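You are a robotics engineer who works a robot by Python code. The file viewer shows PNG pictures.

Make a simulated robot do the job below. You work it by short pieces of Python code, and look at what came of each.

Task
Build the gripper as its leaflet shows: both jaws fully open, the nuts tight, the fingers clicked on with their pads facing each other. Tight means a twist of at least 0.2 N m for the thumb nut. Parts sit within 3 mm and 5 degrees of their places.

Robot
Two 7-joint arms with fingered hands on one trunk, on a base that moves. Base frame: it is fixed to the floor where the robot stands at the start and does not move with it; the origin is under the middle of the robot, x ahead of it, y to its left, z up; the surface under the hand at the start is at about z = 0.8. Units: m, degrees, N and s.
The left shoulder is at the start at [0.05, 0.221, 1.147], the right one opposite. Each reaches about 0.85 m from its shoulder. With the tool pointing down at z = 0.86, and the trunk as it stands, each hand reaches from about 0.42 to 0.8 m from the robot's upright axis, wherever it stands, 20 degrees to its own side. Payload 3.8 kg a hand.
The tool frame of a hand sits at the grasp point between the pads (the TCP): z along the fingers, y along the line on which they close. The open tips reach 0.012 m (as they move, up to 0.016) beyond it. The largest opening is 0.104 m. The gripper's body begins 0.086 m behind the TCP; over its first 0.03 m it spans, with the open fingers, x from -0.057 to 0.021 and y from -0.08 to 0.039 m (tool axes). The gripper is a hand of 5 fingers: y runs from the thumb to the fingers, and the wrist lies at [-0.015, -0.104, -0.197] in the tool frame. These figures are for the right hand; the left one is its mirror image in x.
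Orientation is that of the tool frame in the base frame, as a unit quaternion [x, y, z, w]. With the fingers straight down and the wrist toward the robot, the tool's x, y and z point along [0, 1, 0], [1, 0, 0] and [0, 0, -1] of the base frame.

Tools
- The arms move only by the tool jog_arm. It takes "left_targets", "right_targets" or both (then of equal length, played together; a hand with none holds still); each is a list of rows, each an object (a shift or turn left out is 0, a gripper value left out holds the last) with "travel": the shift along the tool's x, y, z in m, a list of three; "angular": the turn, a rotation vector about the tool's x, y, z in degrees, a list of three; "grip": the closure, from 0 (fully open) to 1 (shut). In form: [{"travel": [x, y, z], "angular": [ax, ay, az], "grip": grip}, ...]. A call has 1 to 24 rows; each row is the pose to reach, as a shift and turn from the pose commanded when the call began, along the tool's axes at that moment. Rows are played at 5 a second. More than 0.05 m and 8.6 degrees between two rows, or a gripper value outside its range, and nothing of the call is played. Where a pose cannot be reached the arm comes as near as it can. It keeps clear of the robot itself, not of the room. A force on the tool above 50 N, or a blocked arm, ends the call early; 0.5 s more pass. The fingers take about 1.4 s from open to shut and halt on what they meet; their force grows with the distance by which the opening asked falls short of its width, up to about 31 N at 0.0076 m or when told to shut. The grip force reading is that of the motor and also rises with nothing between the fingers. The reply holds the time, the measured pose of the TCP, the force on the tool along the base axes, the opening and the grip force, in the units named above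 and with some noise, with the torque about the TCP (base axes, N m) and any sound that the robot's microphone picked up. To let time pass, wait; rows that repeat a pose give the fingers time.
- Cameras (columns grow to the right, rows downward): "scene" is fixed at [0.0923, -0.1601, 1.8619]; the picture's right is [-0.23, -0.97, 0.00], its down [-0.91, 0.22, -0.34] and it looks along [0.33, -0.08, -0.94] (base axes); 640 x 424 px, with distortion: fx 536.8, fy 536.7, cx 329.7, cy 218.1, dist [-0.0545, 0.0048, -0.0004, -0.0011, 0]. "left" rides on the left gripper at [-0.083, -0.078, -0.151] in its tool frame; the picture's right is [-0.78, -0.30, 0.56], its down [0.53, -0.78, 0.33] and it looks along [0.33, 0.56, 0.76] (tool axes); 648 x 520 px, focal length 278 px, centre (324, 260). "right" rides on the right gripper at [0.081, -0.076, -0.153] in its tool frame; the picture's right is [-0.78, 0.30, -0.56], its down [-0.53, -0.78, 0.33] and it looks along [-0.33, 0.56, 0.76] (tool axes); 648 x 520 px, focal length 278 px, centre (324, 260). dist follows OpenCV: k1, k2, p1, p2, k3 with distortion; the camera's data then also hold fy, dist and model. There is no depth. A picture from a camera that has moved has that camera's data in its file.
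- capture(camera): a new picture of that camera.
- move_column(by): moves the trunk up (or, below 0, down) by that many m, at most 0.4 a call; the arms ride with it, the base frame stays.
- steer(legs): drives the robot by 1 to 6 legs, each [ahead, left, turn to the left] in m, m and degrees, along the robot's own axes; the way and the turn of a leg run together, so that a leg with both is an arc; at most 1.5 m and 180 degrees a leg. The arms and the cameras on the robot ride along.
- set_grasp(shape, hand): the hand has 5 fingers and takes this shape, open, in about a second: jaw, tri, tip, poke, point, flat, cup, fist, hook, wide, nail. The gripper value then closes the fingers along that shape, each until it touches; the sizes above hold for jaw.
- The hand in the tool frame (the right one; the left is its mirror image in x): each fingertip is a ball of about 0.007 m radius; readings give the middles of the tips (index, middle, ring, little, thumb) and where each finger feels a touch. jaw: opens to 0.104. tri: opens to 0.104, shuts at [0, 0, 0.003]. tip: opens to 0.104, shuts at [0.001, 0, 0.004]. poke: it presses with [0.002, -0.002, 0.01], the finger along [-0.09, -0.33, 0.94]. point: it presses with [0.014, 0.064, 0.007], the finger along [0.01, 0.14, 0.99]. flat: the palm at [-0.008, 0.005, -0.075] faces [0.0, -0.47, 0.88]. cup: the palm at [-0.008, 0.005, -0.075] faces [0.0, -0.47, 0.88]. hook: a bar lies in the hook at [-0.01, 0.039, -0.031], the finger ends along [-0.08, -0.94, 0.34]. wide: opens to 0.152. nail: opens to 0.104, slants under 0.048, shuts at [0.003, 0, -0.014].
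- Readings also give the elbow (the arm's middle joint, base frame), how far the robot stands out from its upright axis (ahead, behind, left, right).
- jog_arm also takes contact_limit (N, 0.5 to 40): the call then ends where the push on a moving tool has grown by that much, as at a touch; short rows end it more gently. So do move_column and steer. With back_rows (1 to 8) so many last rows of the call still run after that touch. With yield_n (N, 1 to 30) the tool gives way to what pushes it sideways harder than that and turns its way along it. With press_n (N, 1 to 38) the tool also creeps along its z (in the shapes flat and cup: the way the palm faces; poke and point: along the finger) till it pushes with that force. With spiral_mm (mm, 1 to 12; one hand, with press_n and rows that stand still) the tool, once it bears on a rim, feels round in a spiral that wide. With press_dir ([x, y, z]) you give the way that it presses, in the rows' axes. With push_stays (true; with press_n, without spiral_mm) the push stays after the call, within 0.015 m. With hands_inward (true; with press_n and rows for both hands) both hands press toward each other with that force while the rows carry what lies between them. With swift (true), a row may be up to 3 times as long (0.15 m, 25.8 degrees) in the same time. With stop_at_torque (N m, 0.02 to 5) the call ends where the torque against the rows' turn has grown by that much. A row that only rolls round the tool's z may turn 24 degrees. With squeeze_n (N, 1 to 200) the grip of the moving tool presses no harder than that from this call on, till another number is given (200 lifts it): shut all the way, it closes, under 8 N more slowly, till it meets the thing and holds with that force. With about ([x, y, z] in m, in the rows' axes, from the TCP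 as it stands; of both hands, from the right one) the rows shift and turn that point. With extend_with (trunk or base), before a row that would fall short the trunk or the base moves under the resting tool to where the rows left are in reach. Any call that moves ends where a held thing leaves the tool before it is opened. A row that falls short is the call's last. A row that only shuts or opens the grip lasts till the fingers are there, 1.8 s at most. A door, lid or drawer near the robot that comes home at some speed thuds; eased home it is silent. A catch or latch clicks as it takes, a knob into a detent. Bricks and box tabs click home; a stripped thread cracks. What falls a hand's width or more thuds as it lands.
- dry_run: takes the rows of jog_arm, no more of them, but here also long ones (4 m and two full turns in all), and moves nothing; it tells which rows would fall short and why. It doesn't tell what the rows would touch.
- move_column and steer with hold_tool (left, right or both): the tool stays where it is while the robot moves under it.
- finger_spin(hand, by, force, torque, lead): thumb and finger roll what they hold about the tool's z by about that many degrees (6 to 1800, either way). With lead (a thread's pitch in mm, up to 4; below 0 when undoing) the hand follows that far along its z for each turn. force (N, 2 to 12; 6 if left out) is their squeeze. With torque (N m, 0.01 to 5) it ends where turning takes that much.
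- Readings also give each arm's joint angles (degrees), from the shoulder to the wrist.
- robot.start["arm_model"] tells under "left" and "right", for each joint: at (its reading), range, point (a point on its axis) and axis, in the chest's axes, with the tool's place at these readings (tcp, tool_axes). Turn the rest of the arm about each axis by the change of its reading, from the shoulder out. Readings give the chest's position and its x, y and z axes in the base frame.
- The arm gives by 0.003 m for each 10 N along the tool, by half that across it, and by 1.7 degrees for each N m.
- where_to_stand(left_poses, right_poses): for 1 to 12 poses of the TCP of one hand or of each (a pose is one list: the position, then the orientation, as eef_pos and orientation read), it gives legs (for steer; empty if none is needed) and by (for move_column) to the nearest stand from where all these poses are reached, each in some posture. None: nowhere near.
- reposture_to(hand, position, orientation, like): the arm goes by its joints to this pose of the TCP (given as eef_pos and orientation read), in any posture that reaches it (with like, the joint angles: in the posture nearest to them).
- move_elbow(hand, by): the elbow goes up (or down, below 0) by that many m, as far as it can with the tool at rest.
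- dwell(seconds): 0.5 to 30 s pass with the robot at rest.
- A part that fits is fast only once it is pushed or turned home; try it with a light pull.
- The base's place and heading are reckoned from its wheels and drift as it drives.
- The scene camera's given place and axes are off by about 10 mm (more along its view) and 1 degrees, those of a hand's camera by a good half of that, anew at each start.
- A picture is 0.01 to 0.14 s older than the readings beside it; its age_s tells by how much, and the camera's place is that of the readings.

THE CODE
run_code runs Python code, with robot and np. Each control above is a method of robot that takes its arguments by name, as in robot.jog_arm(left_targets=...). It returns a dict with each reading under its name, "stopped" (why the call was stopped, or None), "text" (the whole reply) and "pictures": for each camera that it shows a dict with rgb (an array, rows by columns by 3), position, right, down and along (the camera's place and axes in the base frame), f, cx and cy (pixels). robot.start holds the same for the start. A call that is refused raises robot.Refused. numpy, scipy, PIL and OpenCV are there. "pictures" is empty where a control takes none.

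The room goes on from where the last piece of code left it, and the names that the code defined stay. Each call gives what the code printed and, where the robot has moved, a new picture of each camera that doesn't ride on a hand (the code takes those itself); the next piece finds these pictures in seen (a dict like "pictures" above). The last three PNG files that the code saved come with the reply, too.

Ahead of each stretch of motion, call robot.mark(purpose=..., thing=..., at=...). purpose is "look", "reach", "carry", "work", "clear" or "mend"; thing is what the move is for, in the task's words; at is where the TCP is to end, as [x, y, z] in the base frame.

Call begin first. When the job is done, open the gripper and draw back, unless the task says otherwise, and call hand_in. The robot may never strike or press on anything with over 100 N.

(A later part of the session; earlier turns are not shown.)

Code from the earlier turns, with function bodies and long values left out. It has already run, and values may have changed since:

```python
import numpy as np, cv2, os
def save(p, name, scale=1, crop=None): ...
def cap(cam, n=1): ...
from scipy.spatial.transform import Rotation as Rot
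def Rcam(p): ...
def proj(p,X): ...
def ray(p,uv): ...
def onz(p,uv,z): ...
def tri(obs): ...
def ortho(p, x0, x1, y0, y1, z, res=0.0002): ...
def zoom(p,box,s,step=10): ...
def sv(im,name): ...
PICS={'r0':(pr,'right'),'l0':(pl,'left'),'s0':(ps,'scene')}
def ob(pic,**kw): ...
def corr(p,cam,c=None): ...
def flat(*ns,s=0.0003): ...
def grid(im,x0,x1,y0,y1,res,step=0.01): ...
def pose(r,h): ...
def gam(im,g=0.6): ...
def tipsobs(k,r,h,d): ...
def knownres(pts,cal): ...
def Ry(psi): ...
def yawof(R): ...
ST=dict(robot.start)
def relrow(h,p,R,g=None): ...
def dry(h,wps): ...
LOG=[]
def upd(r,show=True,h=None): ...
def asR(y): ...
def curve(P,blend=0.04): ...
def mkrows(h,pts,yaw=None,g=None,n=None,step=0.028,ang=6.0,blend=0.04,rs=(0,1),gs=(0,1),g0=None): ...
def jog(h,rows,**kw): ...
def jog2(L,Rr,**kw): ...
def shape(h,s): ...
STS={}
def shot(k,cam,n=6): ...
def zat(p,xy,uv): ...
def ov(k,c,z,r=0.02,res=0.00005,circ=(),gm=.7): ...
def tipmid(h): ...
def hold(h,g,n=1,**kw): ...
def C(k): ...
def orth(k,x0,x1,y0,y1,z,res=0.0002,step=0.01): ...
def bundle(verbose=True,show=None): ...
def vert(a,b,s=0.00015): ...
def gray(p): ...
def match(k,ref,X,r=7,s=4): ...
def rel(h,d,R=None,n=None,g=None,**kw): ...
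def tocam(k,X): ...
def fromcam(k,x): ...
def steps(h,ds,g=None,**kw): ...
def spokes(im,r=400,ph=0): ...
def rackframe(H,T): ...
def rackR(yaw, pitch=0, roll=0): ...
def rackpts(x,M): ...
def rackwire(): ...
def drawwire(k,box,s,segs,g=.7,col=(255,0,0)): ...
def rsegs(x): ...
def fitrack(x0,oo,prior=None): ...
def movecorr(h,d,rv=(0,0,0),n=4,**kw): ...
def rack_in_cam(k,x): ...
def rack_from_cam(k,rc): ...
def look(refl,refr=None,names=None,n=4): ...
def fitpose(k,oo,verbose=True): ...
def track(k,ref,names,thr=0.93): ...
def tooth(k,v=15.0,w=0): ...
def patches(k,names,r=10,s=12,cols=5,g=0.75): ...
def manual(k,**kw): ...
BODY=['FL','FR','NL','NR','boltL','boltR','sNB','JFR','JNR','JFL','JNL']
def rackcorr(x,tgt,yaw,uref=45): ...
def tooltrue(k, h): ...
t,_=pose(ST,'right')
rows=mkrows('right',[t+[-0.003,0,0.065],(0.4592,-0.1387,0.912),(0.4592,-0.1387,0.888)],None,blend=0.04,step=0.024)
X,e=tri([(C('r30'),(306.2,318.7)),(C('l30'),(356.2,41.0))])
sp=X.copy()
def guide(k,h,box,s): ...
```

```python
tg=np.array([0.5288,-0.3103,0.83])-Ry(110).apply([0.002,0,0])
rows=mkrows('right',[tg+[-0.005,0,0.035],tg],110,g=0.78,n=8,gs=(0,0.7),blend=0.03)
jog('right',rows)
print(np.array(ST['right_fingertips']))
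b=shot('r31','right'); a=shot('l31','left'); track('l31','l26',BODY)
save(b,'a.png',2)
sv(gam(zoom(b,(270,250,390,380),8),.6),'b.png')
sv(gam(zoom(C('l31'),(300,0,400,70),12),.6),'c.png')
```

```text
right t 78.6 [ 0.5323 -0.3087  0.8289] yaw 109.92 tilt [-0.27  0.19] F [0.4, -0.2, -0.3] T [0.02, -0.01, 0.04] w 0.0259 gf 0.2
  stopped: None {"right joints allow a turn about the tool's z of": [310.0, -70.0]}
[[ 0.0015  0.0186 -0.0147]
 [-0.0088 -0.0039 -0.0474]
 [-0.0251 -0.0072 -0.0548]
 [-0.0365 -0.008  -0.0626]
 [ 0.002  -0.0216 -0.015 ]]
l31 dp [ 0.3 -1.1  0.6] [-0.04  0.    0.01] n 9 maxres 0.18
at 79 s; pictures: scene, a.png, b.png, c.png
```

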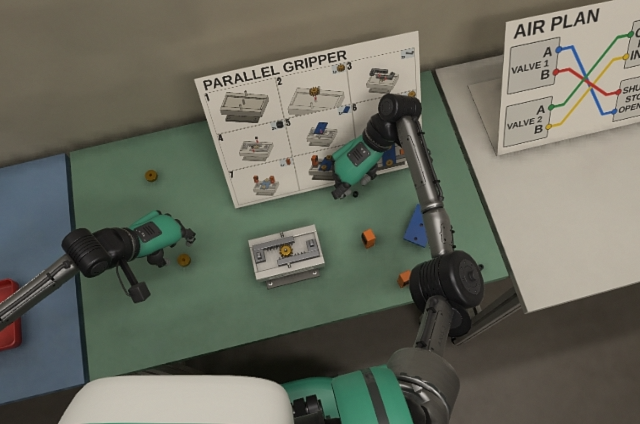

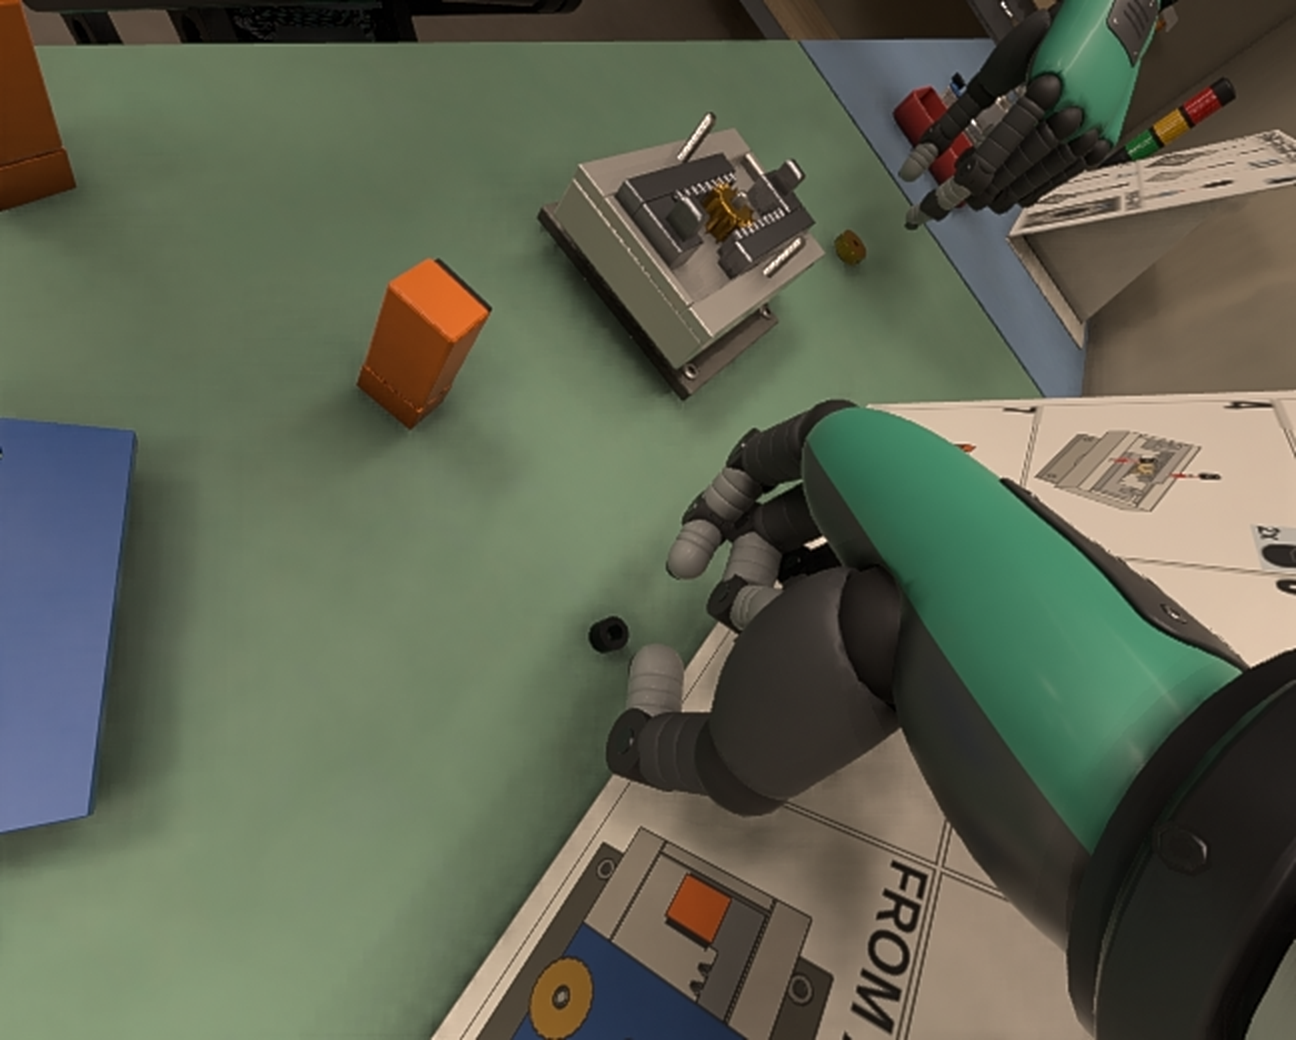

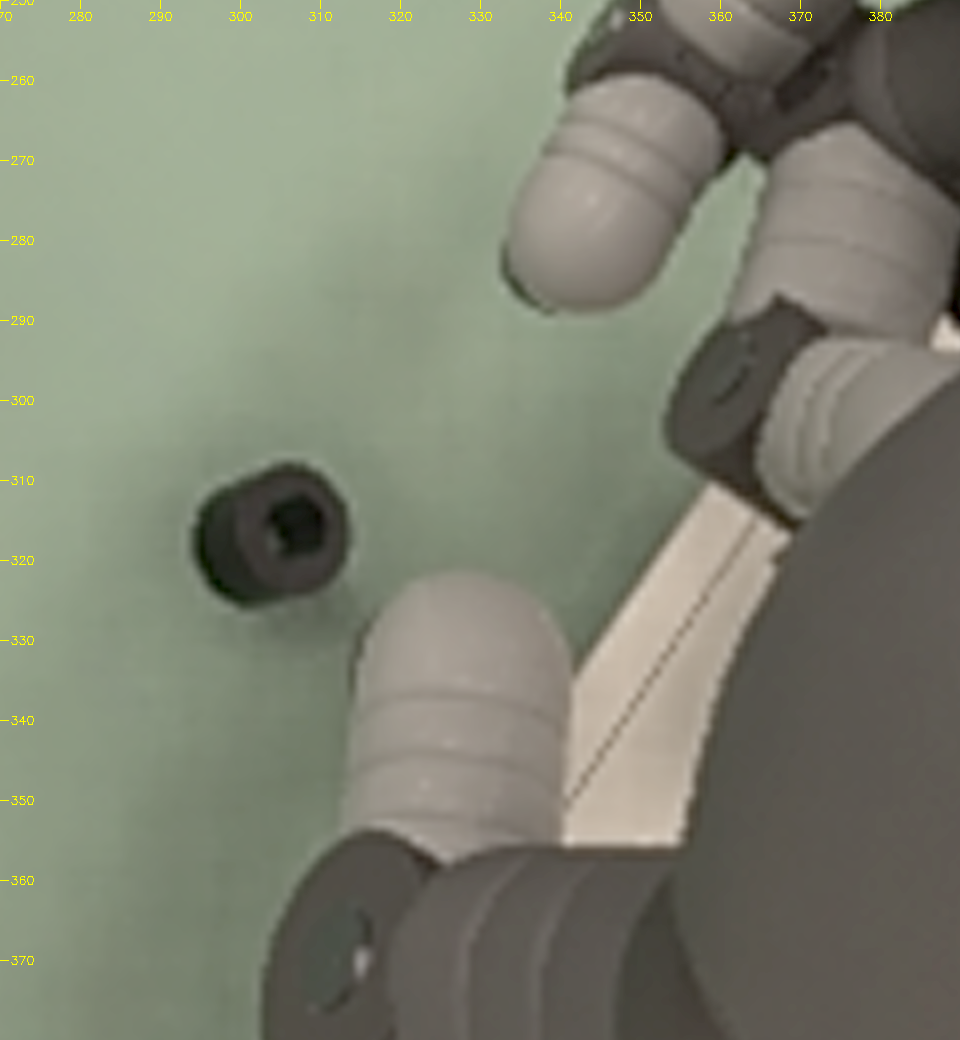

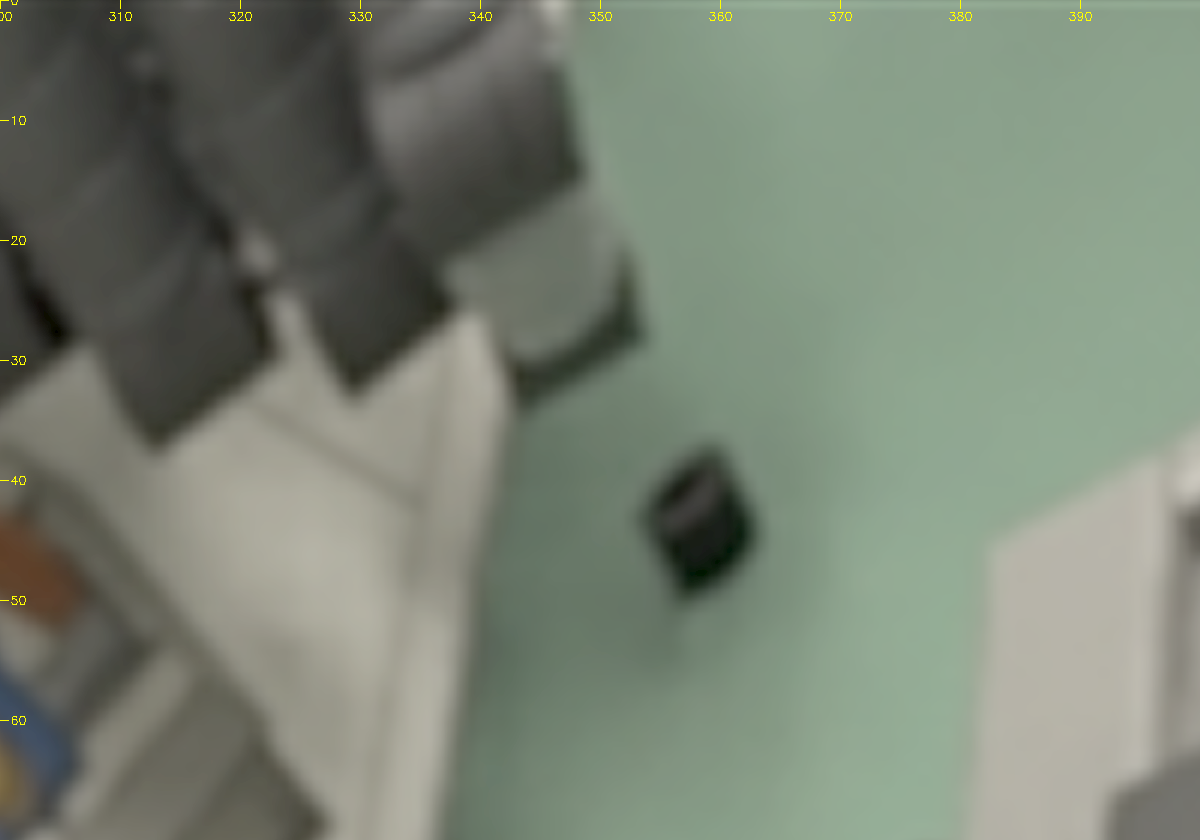

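```python
track('r31','r30',BODY)
def toolcam(k,h):
    t,R=tooltrue(k,h); p=C(k); q=dict(p); q['position']=R.inv().apply(p['position']-t)
    q['right'],q['down'],q['along']=R.inv().apply(Rcam(p).T); return q
def onplane(p,uv,ax,val):
    v=ray(p,uv)[0]; return p['position']+v*(val-p['position'][ax])/v[ax]
q=toolcam('r31','right')
print('index ball',onplane(q,(343.7,278.6),2,-0.0147),'cap',onplane(q,(347,253),0,0.0100))
print('thumb ball',onplane(q,(328,335),2,-0.015),'cap',onplane(q,(313,370),0,0.0115))
t,R=tooltrue('r31','right'); p=C('l31'); ql=dict(p); ql['position']=R.inv().apply(p['position']-t); ql['right'],ql['down'],ql['along']=R.inv().apply(Rcam(p).T)
for y in (0.012,0.016,0.02): print(y,onplane(ql,(343,34),1,y),onplane(ql,(353.7,28),1,y))
for x in (0.005,0.006): print('nail corner',onplane(q,(333,283),0,x),onplane(q,(338.5,289),0,x))
print('spacer',tri([(C('r31'),(306.8,315.6)),(C('l31'),(356.2,41.0))]),onz(C('r31'),(306.8,315.6),0.8092),t)
sv(np.hstack([gam(zoom(C('r31'),(325,245,365,295),14),.6),gam(zoom(C('r31'),(300,315,350,365),14),.6)]),'a.png')
```

```text
r31 dp [ 1.1 -0.3 -0.3] [0.04 0.06 0.03] n 1 maxres 0.08
index ball [ 0.0051  0.0189 -0.0147] cap [ 0.01    0.0361 -0.0172]
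thumb ball [ 0.004  -0.0203 -0.015 ] cap [ 0.0115 -0.0437 -0.0239]
0.012 [-0.0059  0.012  -0.0027] [0.008  0.012  0.0003]
0.016 [-0.0057  0.016  -0.0045] [ 0.0081  0.016  -0.0014]
0.02 [-0.0055  0.02   -0.0063] [ 0.0082  0.02   -0.0032]
nail corner [ 0.005   0.0194 -0.0023] [ 0.005   0.0116 -0.0122]
nail corner [ 0.006   0.0182 -0.0042] [ 0.006   0.0105 -0.0139]
spacer (array([ 0.5293, -0.31  ,  0.8091]), [array([0.6, 0.4]), array([ 0.4, -0.1])]) [ 0.5287 -0.3103  0.8092] [ 0.5327 -0.308   0.83  ]
at 79 s; pictures: a.png
```

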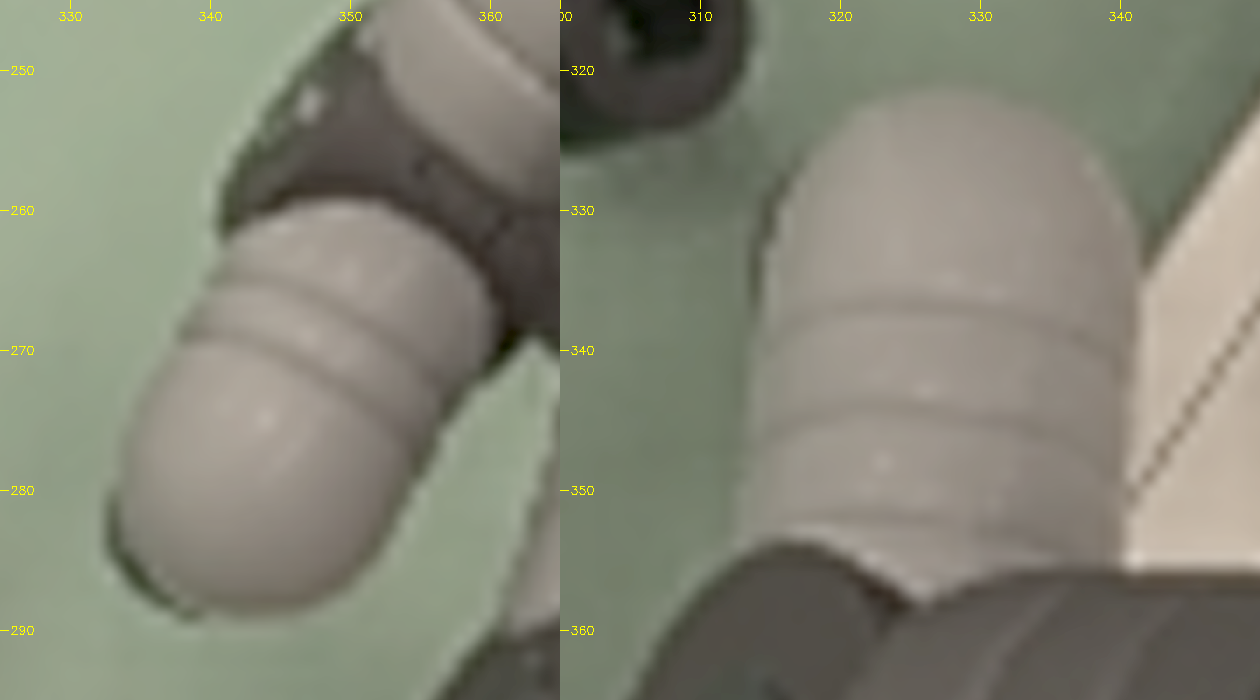

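```python
CT={}
for h in('left','right'):
    A=[];Q=[]
    for k,(p,c) in PICS.items():
        if c==h and k in STS:
            t,R=pose(STS[k],h); A.append(R.inv().apply(p['position']-t)); Q.append((R.inv()*Rot.from_matrix(Rcam(p))).as_quat())
            if h=='right': print(k,(A[-1]*1000).round(1),p['age_s'],end=' | ')
    A=np.array(A); print('\n',h,np.median(A,0),A.std(0)*1000)
    CT[h]=(np.median(A,0),Rot.from_quat(Q).mean())
def camtool(h):
    pos,R=CT[h]; M=R.as_matrix(); q={'position':pos,'right':M[:,0],'down':M[:,1],'along':M[:,2],'f':278.2,'cx':324.,'cy':260.}
    return corr(q,h)
def tooltrue(k,h):
    q=camtool(h); p=C(k); Rm=Rcam(p)@Rcam(q).T
    return p['position']-Rm@q['position'],Rot.from_matrix(Rm)
q=camtool('right')
print('index ball',onplane(q,(343.6,278.7),2,-0.0147),'cap',onplane(q,(347,253),0,0.0100))
print('thumb ball',onplane(q,(328,335),2,-0.015),'cap',onplane(q,(313,370),0,0.0115))
print('tip mode',onplane(q,(330.2,286.6),2,.0047),onplane(q,(313.5,339.5),2,.0038))
for x in (0.005,0.006,0.007): print('nail corner',onplane(q,(332.7,283.5),0,x),onplane(q,(314,334),0,x+.001))
print(tooltrue('r31','right')[0],tooltrue('r27','right')[0],tooltrue('r28','right')[0])
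```

```text
left [-0.0838 -0.0778 -0.151 ] [0.8769 0.953  0.863 ]
r1 [  82.8  -75.4 -152.8] 0.027 | r4 [  82.7  -77.6 -152.6] 0.043 | r5 [  81.8  -78.2 -153.1] 0.042 | r6 [  81.8  -78.2 -153.1] 0.039 | r7 [  82.   -78.1 -153.2] 0.033 | r9 [  81.8  -78.2 -153.1] 0.025 | r10 [  81.8  -78.2 -153.2] 0.024 | r11 [  81.8  -78.2 -153.2] 0.023 | r12 [  82.1  -78.  -153.1] 0.021 | r13 [  81.8  -78.2 -153.1] 0.042 | r15 [  81.8  -78.2 -153.2] 0.05 | r16 [  81.8  -78.2 -153.1] 0.048 | r17 [  81.8  -78.2 -153.1] 0.053 | r18 [  81.8  -78.2 -153.2] 0.024 | r20 [  81.8  -78.3 -153.1] 0.033 | r21 [  81.8  -78.2 -153.1] 0.031 | r22 [  81.8  -78.2 -153.1] 0.046 | r24 [  81.8  -78.2 -153.1] 0.039 | r25 [  81.8  -78.2 -153.1] 0.038 | r26 [  81.   -76.8 -153.7] 0.025 | r27 [  81.9  -75.8 -152. ] 0.029 | r28 [  80.8  -74.5 -152.8] 0.03 | r29 [  81.3  -76.8 -151.4] 0.045 | r30 [  79.8  -78.3 -153. ] 0.023 | r31 [  83.9  -75.5 -152.6] 0.037 | 
 right [ 0.0818 -0.0782 -0.1531] [0.7055 1.0844 0.4324]
index ball [ 0.0024  0.0172 -0.0147] cap [ 0.01    0.0305 -0.0223]
thumb ball [ 0.0014 -0.0222 -0.015 ] cap [ 0.0115 -0.0469 -0.0283]
tip mode [-0.0002  0.0186  0.0047] [-0.0004 -0.0218  0.0038]
nail corner [ 0.005   0.0143 -0.0072] [ 0.006  -0.0226 -0.0067]
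nail corner [ 0.006   0.013  -0.0091] [ 0.007  -0.0233 -0.0086]
nail corner [ 0.007   0.0118 -0.011 ] [ 0.008  -0.0241 -0.0106]
[ 0.5299 -0.3067  0.8291] [ 0.5115 -0.4208  0.8124] [ 0.5122 -0.4188  0.8126]
at 79 s; pictures: none, as the robot has not moved
```

```python
CT['right']=(np.array([0.0814,-0.0763,-0.1528]),CT['right'][1]); CT['left']=(np.array([-0.0834,-0.0778,-0.151]),CT['left'][1])
q=camtool('right')
ti=onplane(q,(343.6,278.7),2,-0.0147); th=onplane(q,(328,335),2,-0.015); print(ti,th)
s_=onplane(q,(306.8,315.6),2,0.829-0.8092); print(s_)
dx,dy=s_[0]-0.0018,s_[1]+0.0003
rows=[{'travel':[dx*min(1,z/0.012),dy*min(1,z/0.012),z],'grip':0.80} for z in (0.006,0.012,0.018,0.024,0.028,0.030,0.032,0.033,0.034,0.035,0.036,0.037,0.038)]
jog('right',rows,contact_limit=2.5)
print(np.array(ST['right_fingertips'])[[0,4]])
b=shot('r32','right'); a=shot('l32','left'); track('l32','l26',BODY); track('r32','r31',BODY+['c2','c3'])
print(tooltrue('r32','right')[0])
sv(gam(zoom(b,(290,250,390,380),8),.6),'b.png')
sv(gam(zoom(C('l32'),(300,0,400,70),12),.6),'c.png')
```

```text
[ 0.0021  0.0189 -0.0147] [ 0.0012 -0.0204 -0.015 ]
[ 0.0021 -0.0013  0.0198]
right t 82.3 [ 0.5321 -0.3131  0.7927] yaw 109.81 tilt [-0.27  0.19] F [0.1, -0.3, 0.8] T [0.0, 0.0, -0.03] w 0.0216 gf 0.0
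  stopped: stopped in row 13 (right hand): the force on the tool changed by as much as was asked; the commanded pose now lies on the row's line, as far along as the tool got {'right_touch': [[0.0066, 0.0125, -0.0063], None, None, None, None], "right joints allow a turn about the tool's z of": [300.0, -70.0], 'stopped in row 13 (right hand)': "the force on the tool changed by as much as was asked; the commanded pose now lies on the row's line, as far along as the tool got"}
[[ 0.0027  0.0182 -0.0134]
 [ 0.0016 -0.0187 -0.0148]]
l32 dp [ 0.3 -1.   0.6] [-0.04  0.01  0.04] n 9 maxres 0.33
r32 dp [-0.   0.1 -0.3] [-0.05 -0.01 -0.07] n 6 maxres 0.75
[ 0.5309 -0.3117  0.793 ]
at 82 s; pictures: scene, b.png, c.png
```

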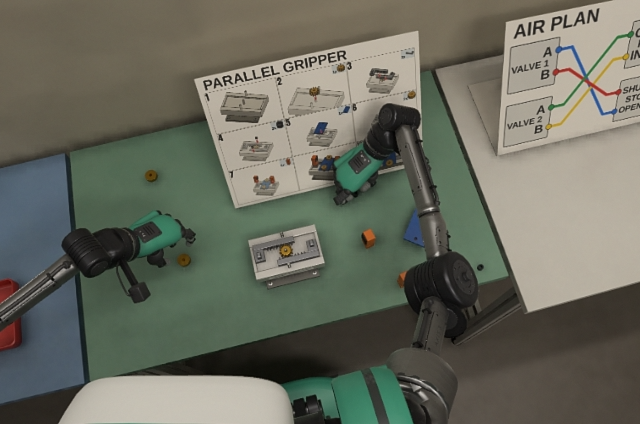

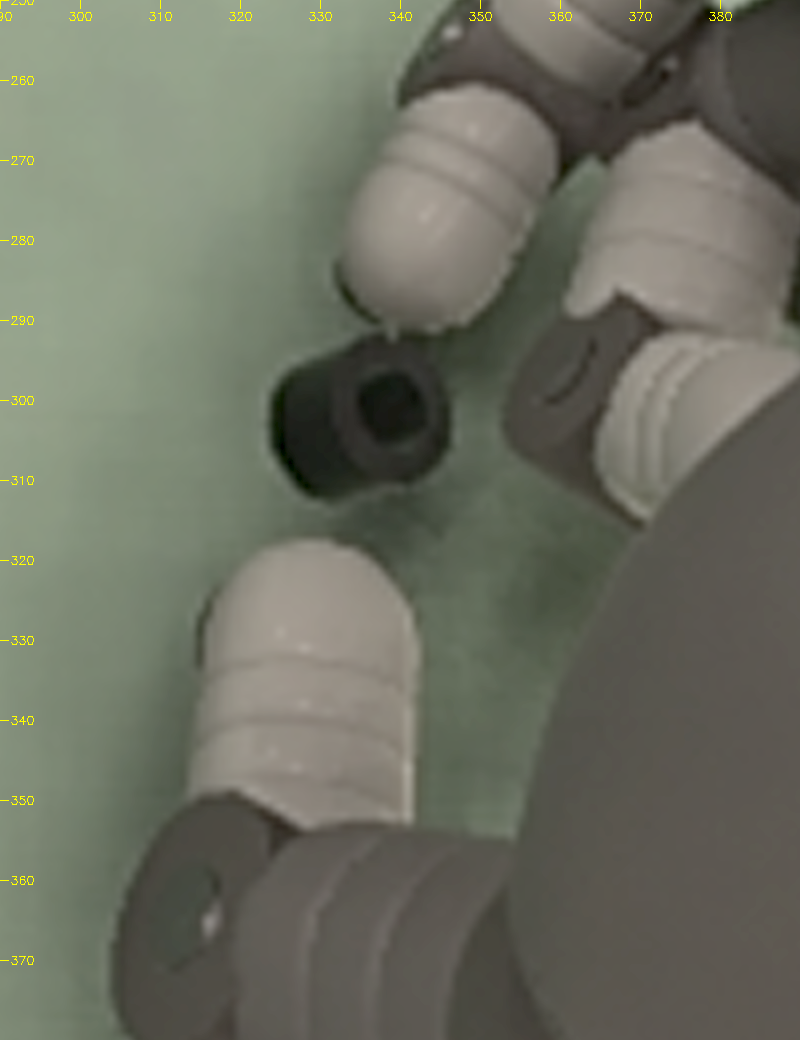

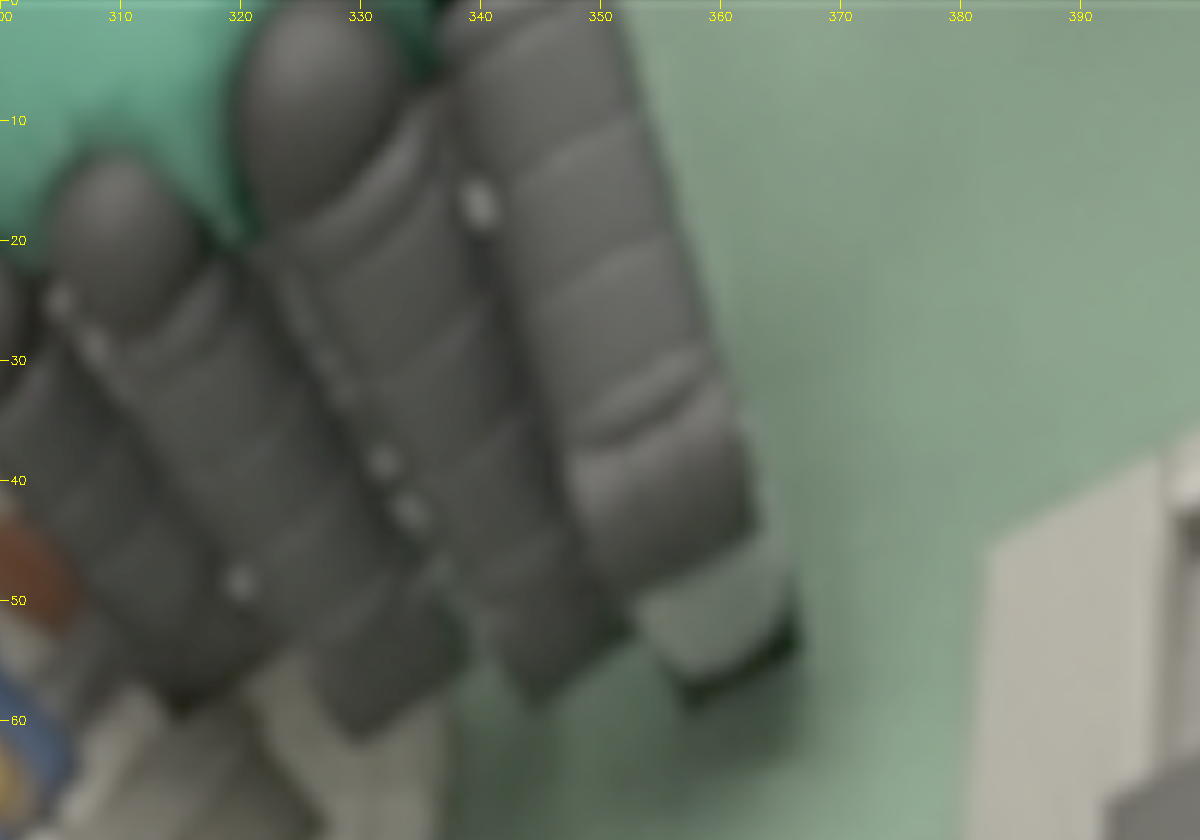

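```python
s_=onplane(q,(338.7,300.7),2,-0.0162); ti=onplane(q,(342.8,281.3),2,-0.0145); th=onplane(q,(328.5,330.6),2,-0.015); print(s_,ti,th)
mid=(ti+th)/2; d=s_-mid; print(d)
dx=float(np.clip(d[0]-0.0003,-.002,.002)); dy=float(np.clip(d[1],-.003,.003))
jog('right',[{'travel':[dx,dy,0],'grip':0.83},{'travel':[dx,dy,0],'grip':1.0}],squeeze_n=5,press_n=3)
print(np.array(ST['right_fingertips'])[[0,4]])
b=shot('r33','right'); track('r33','r32',BODY+['c2','c3']); print(tooltrue('r33','right')[0])
sv(gam(zoom(b,(305,265,375,345),12),.55),'b.png')
```

```text
[ 0.0017  0.002  -0.0162] [ 0.002   0.017  -0.0145] [ 0.0017 -0.0179 -0.015 ]
[-0.0002  0.0025 -0.0014]
right t 84.0 [ 0.5323 -0.308   0.7917] yaw 109.92 tilt [-0.27  0.19] F [-1.1, 0.2, 3.5] T [-0.01, 0.07, 0.01] w 0.0113 gf 5.0
  stopped: None {'right_touch': [[0.0053, 0.0126, -0.0114], None, None, None, [0.0022, -0.0058, -0.0153]], "right joints allow a turn about the tool's z of": [300.0, -70.0]}
[[ 0.0028  0.0127 -0.0153]
 [ 0.0032 -0.0118 -0.0161]]
r33 dp [ 0.2 -0.6  0.3] [-0.05 -0.02  0.06] n 12 maxres 0.17
[ 0.5303 -0.3089  0.7919]
at 84 s; pictures: scene, b.png
```

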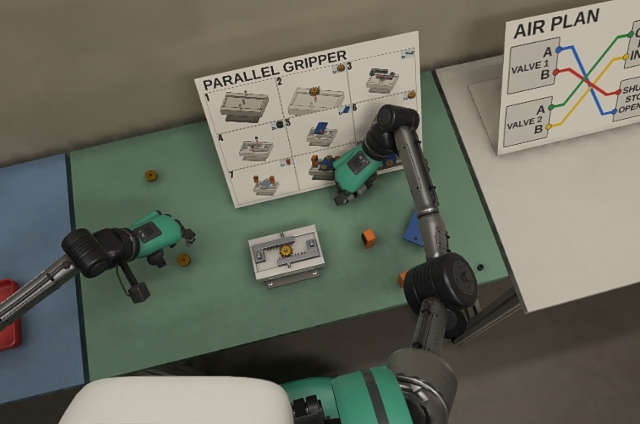

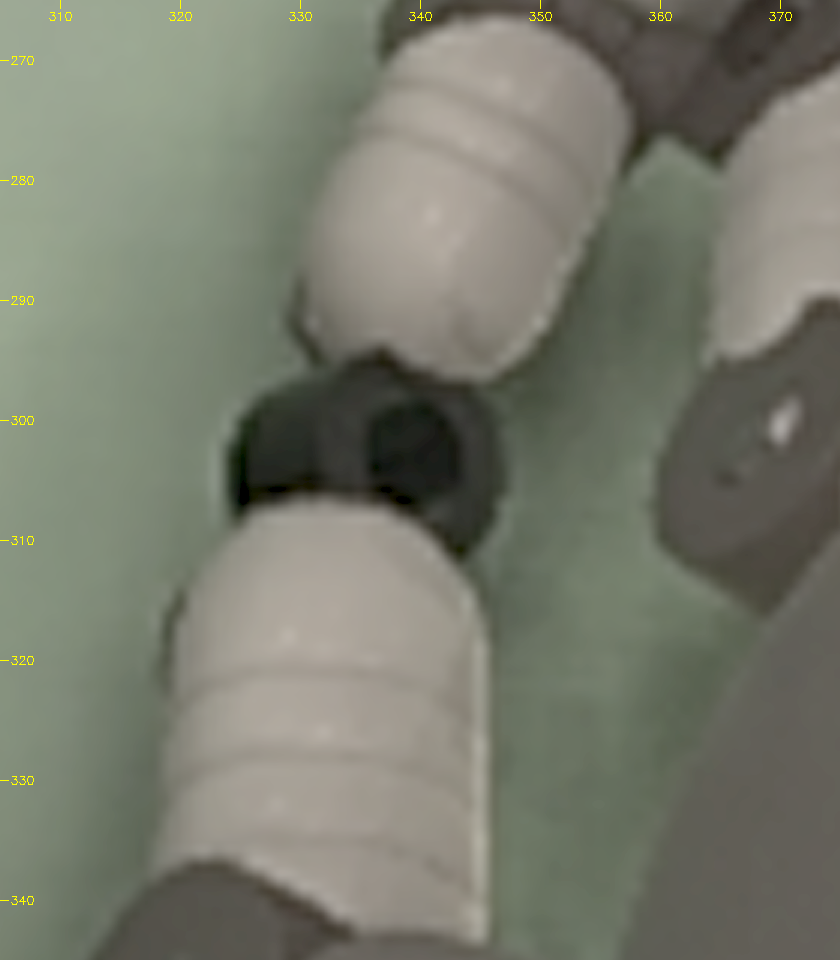

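```python
robot.mark(purpose='carry',thing='first spacer',at=[0.4615,-0.1387,0.85])
steps('right',[(0,0,0.003),(0,0,0.010),(-0.001,0,0.018),(-0.002,0,0.026)])
print(np.array(ST['right_fingertips'])[[0,4]])
b=shot('r34','right')
sv(gam(zoom(b,(305,265,375,345),12),.55),'b.png')
if ST['right_width']>0.0098:
    t,_=pose(ST,'right')
    tg=np.array([0.4596,-0.1387,0.8695])-Ry(90).apply([0.002,0,0])
    rows=mkrows('right',[t+[-0.015,0.01,0.065],tg+[0,0,0.02],tg],90,blend=0.035,step=0.022)
    print(len(rows),robot.dry_run(right_targets=rows)['text'])
    jog('right',rows)
    b=shot('r35','right'); a=shot('l35','left'); track('l35','l26',BODY); track('r35','r30',BODY)
    sv(gam(zoom(C('r35'),(210,230,400,390),6),.6),'a.png')
    sv(gam(zoom(C('l35'),(335,20,415,110),10),.6),'c.png')
```

```text
right t 85.3 [ 0.5289 -0.3088  0.817 ] yaw 109.81 tilt [-0.13  0.09] F [0.1, 0.3, -0.3] T [0.02, 0.0, 0.03] w 0.0097 gf 5.0
  stopped: None {'right_touch': [[0.003, 0.0063, -0.0137], None, None, None, [0.002, -0.004, -0.0149]], "right joints allow a turn about the tool's z of": [190.0, -70.0]}
[[ 0.003   0.0107 -0.0137]
 [ 0.0021 -0.0124 -0.0152]]
at 85 s; pictures: scene, b.png
```

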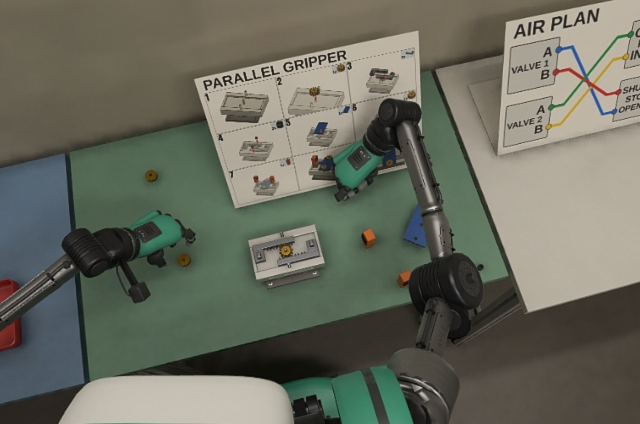

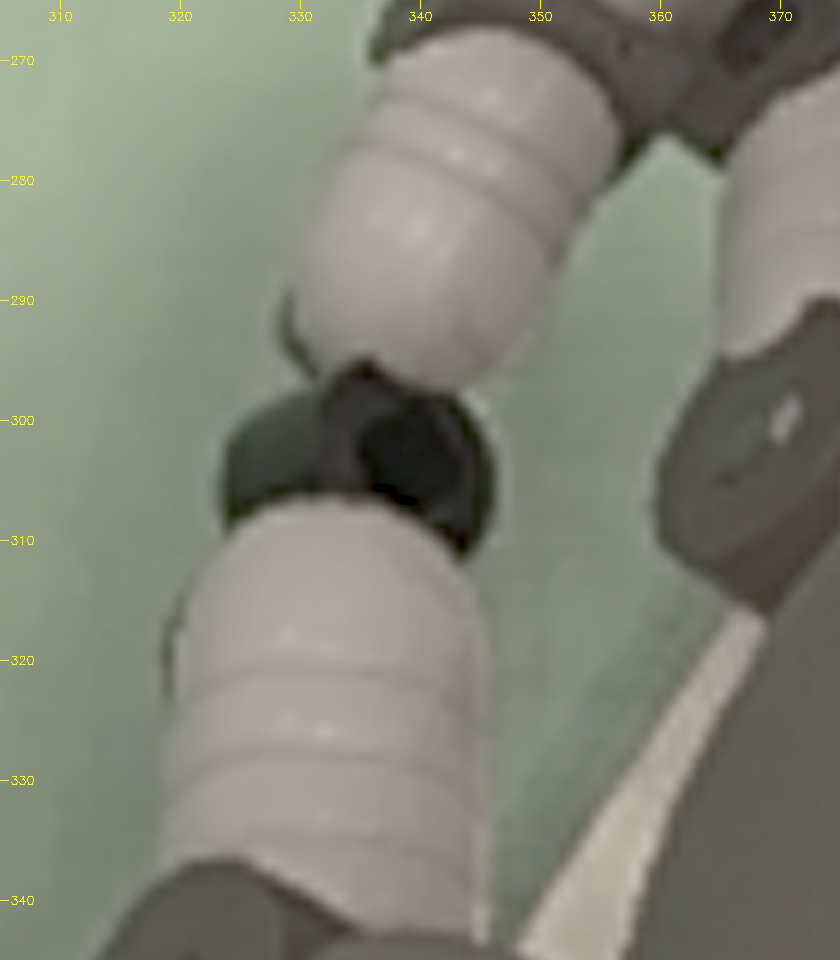

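```python
upd(robot.dwell(seconds=1.5),h='right')
b=shot('r35','right')
sv(np.hstack([gam(zoom(C('r34'),(315,285,355,325),16),.45),gam(zoom(b,(315,285,355,325),16),.45)]),'b.png')
```

```text
right t 86.8 [ 0.529  -0.3088  0.8167] yaw 109.81 tilt [-0.25  0.07] F [-0.5, -0.2, -0.6] T [0.01, 0.02, 0.05] w 0.0092 gf 2.9
  stopped: None {'left_mean force': [0.07, -0.21, -0.06], 'right_mean force': [-0.01, 0.11, -0.31], 'right_touch': [[0.0018, 0.006, -0.013], None, None, None, [0.0017, -0.0061, -0.0148]]}
at 87 s; pictures: scene, b.png
```

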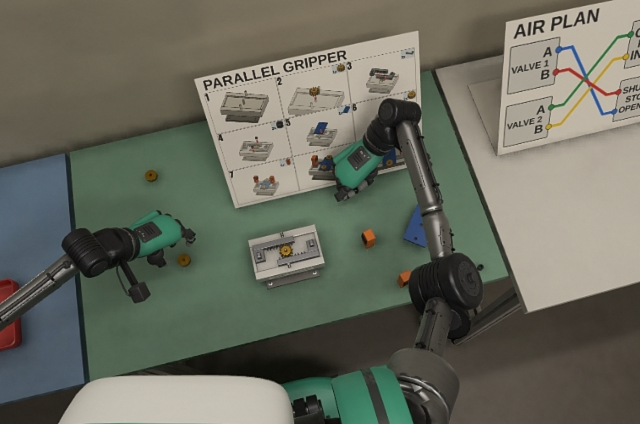

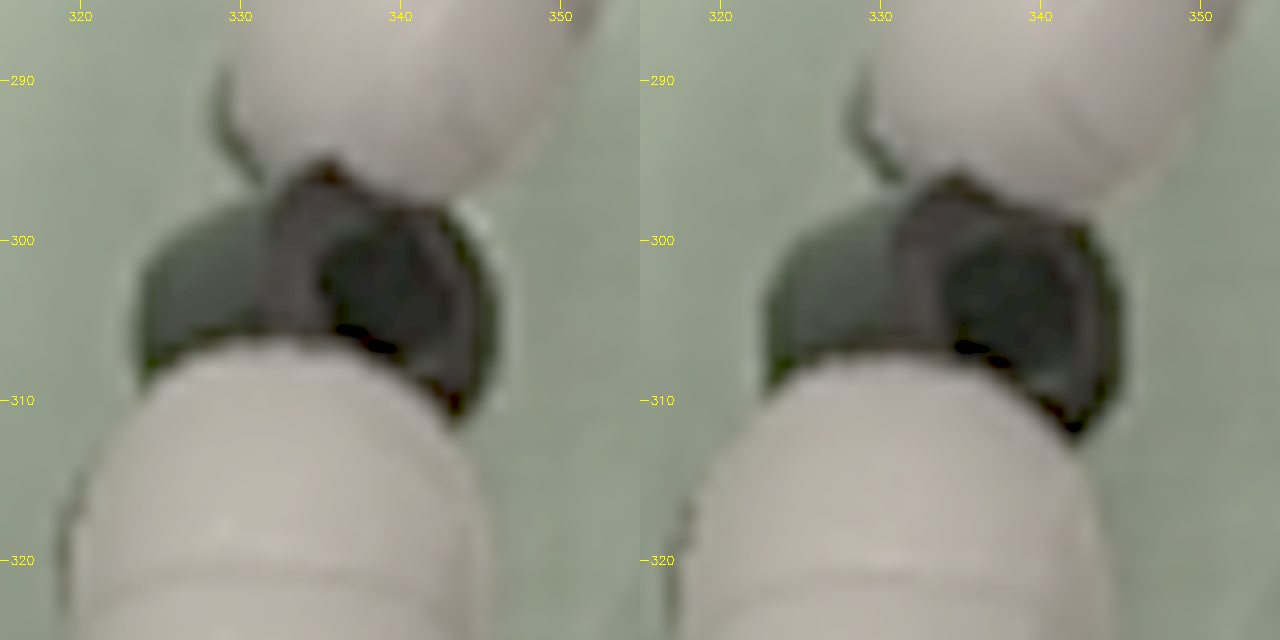

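```python
upd(robot.dwell(seconds=1.5),h='right'); print(np.array(ST['right_fingertips'])[[0,4]])
b=shot('r36','right')
sv(np.hstack([gam(zoom(C('r35'),(315,285,355,325),16),.45),gam(zoom(b,(315,285,355,325),16),.45)]),'b.png')
```

```text
right t 88.3 [ 0.529  -0.3088  0.8167] yaw 109.81 tilt [-0.25  0.07] F [-0.8, 0.0, -0.6] T [-0.05, -0.02, 0.01] w 0.0092 gf 3.2
  stopped: None {'left_mean force': [0.02, 0.15, 0.06], 'right_mean force': [0.05, 0.04, -0.18], 'right_touch': [[0.002, 0.0068, -0.0148], None, None, None, [0.0025, -0.0056, -0.0153]]}
[[ 0.003   0.0107 -0.0137]
 [ 0.0038 -0.0121 -0.0153]]
at 88 s; pictures: scene, b.png
```

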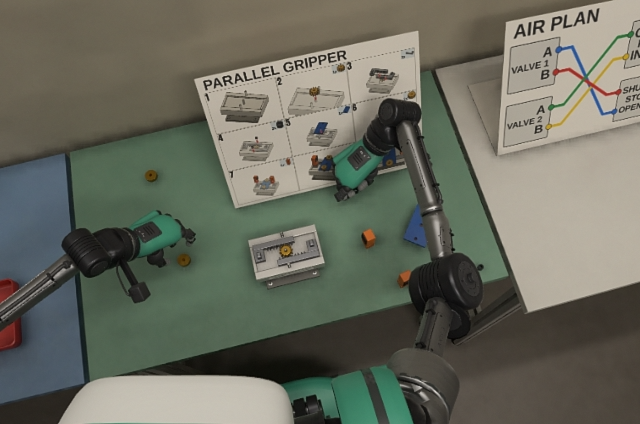

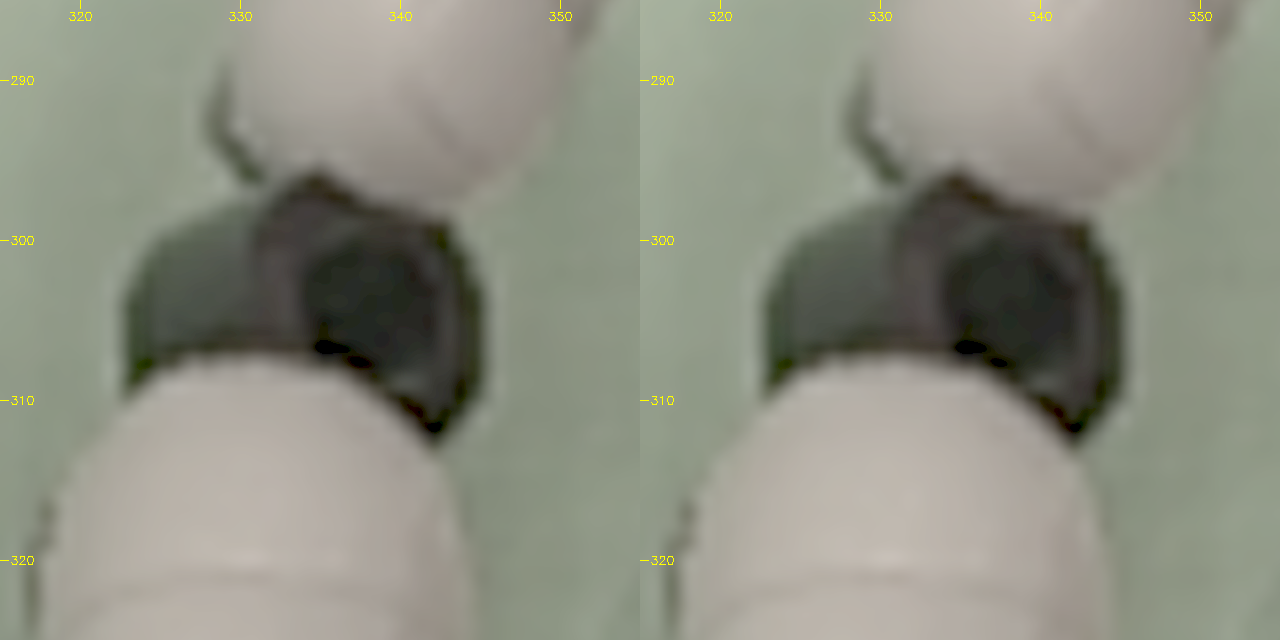

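```python
t,_=pose(ST,'right')
tg=np.array([0.4596,-0.1387,0.8695])-Ry(90).apply([0.002,0,0])
rows=mkrows('right',[t+[-0.015,0.01,0.06],tg+[0,0,0.015],tg],90,blend=0.035,step=0.02)
print(len(rows),robot.dry_run(right_targets=rows)['text'])
jog('right',rows)
b=shot('r37','right'); a=shot('l37','left'); track('l37','l26',BODY); track('r37','r30',BODY)
sv(gam(zoom(C('r37'),(190,210,400,400),6),.6),'a.png')
sv(gam(zoom(C('l37'),(335,20,415,110),10),.6),'c.png')
sv(patches('r37',['FL','FR','NL','NR','post','sNT','sNB','sFT','sFB','boltL','boltR'],cols=6),'b.png')
```

```text
13 every row is in reach
right fingertips at the last pose, as now bent (base frame): [[0.458, -0.128, 0.883], [0.47, -0.142, 0.923], [0.486, -0.144, 0.931], [0.498, -0.146, 0.936], [0.458, -0.151, 0.884]]
right t 91.2 [ 0.4611 -0.1402  0.8689] yaw 90.00 tilt [ 0.   -0.11] F [0.0, -0.7, -0.4] T [-0.02, 0.01, -0.02] w 0.0092 gf 2.7
  stopped: None {'right_touch': [[0.0018, 0.0059, -0.0147], None, None, None, [0.0014, -0.0056, -0.0144]], "right joints allow a turn about the tool's z of": [120.0, -140.0]}
l37 dp [ 0.4 -1.1  0.8] [-0.02 -0.    0.02] n 8 maxres 0.27
r37 dp [-1.1  1.  -1.4] [-0.03 -0.08 -0.08] n 3 maxres 4.60
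at 91 s; pictures: scene, a.png, c.png, b.png
```

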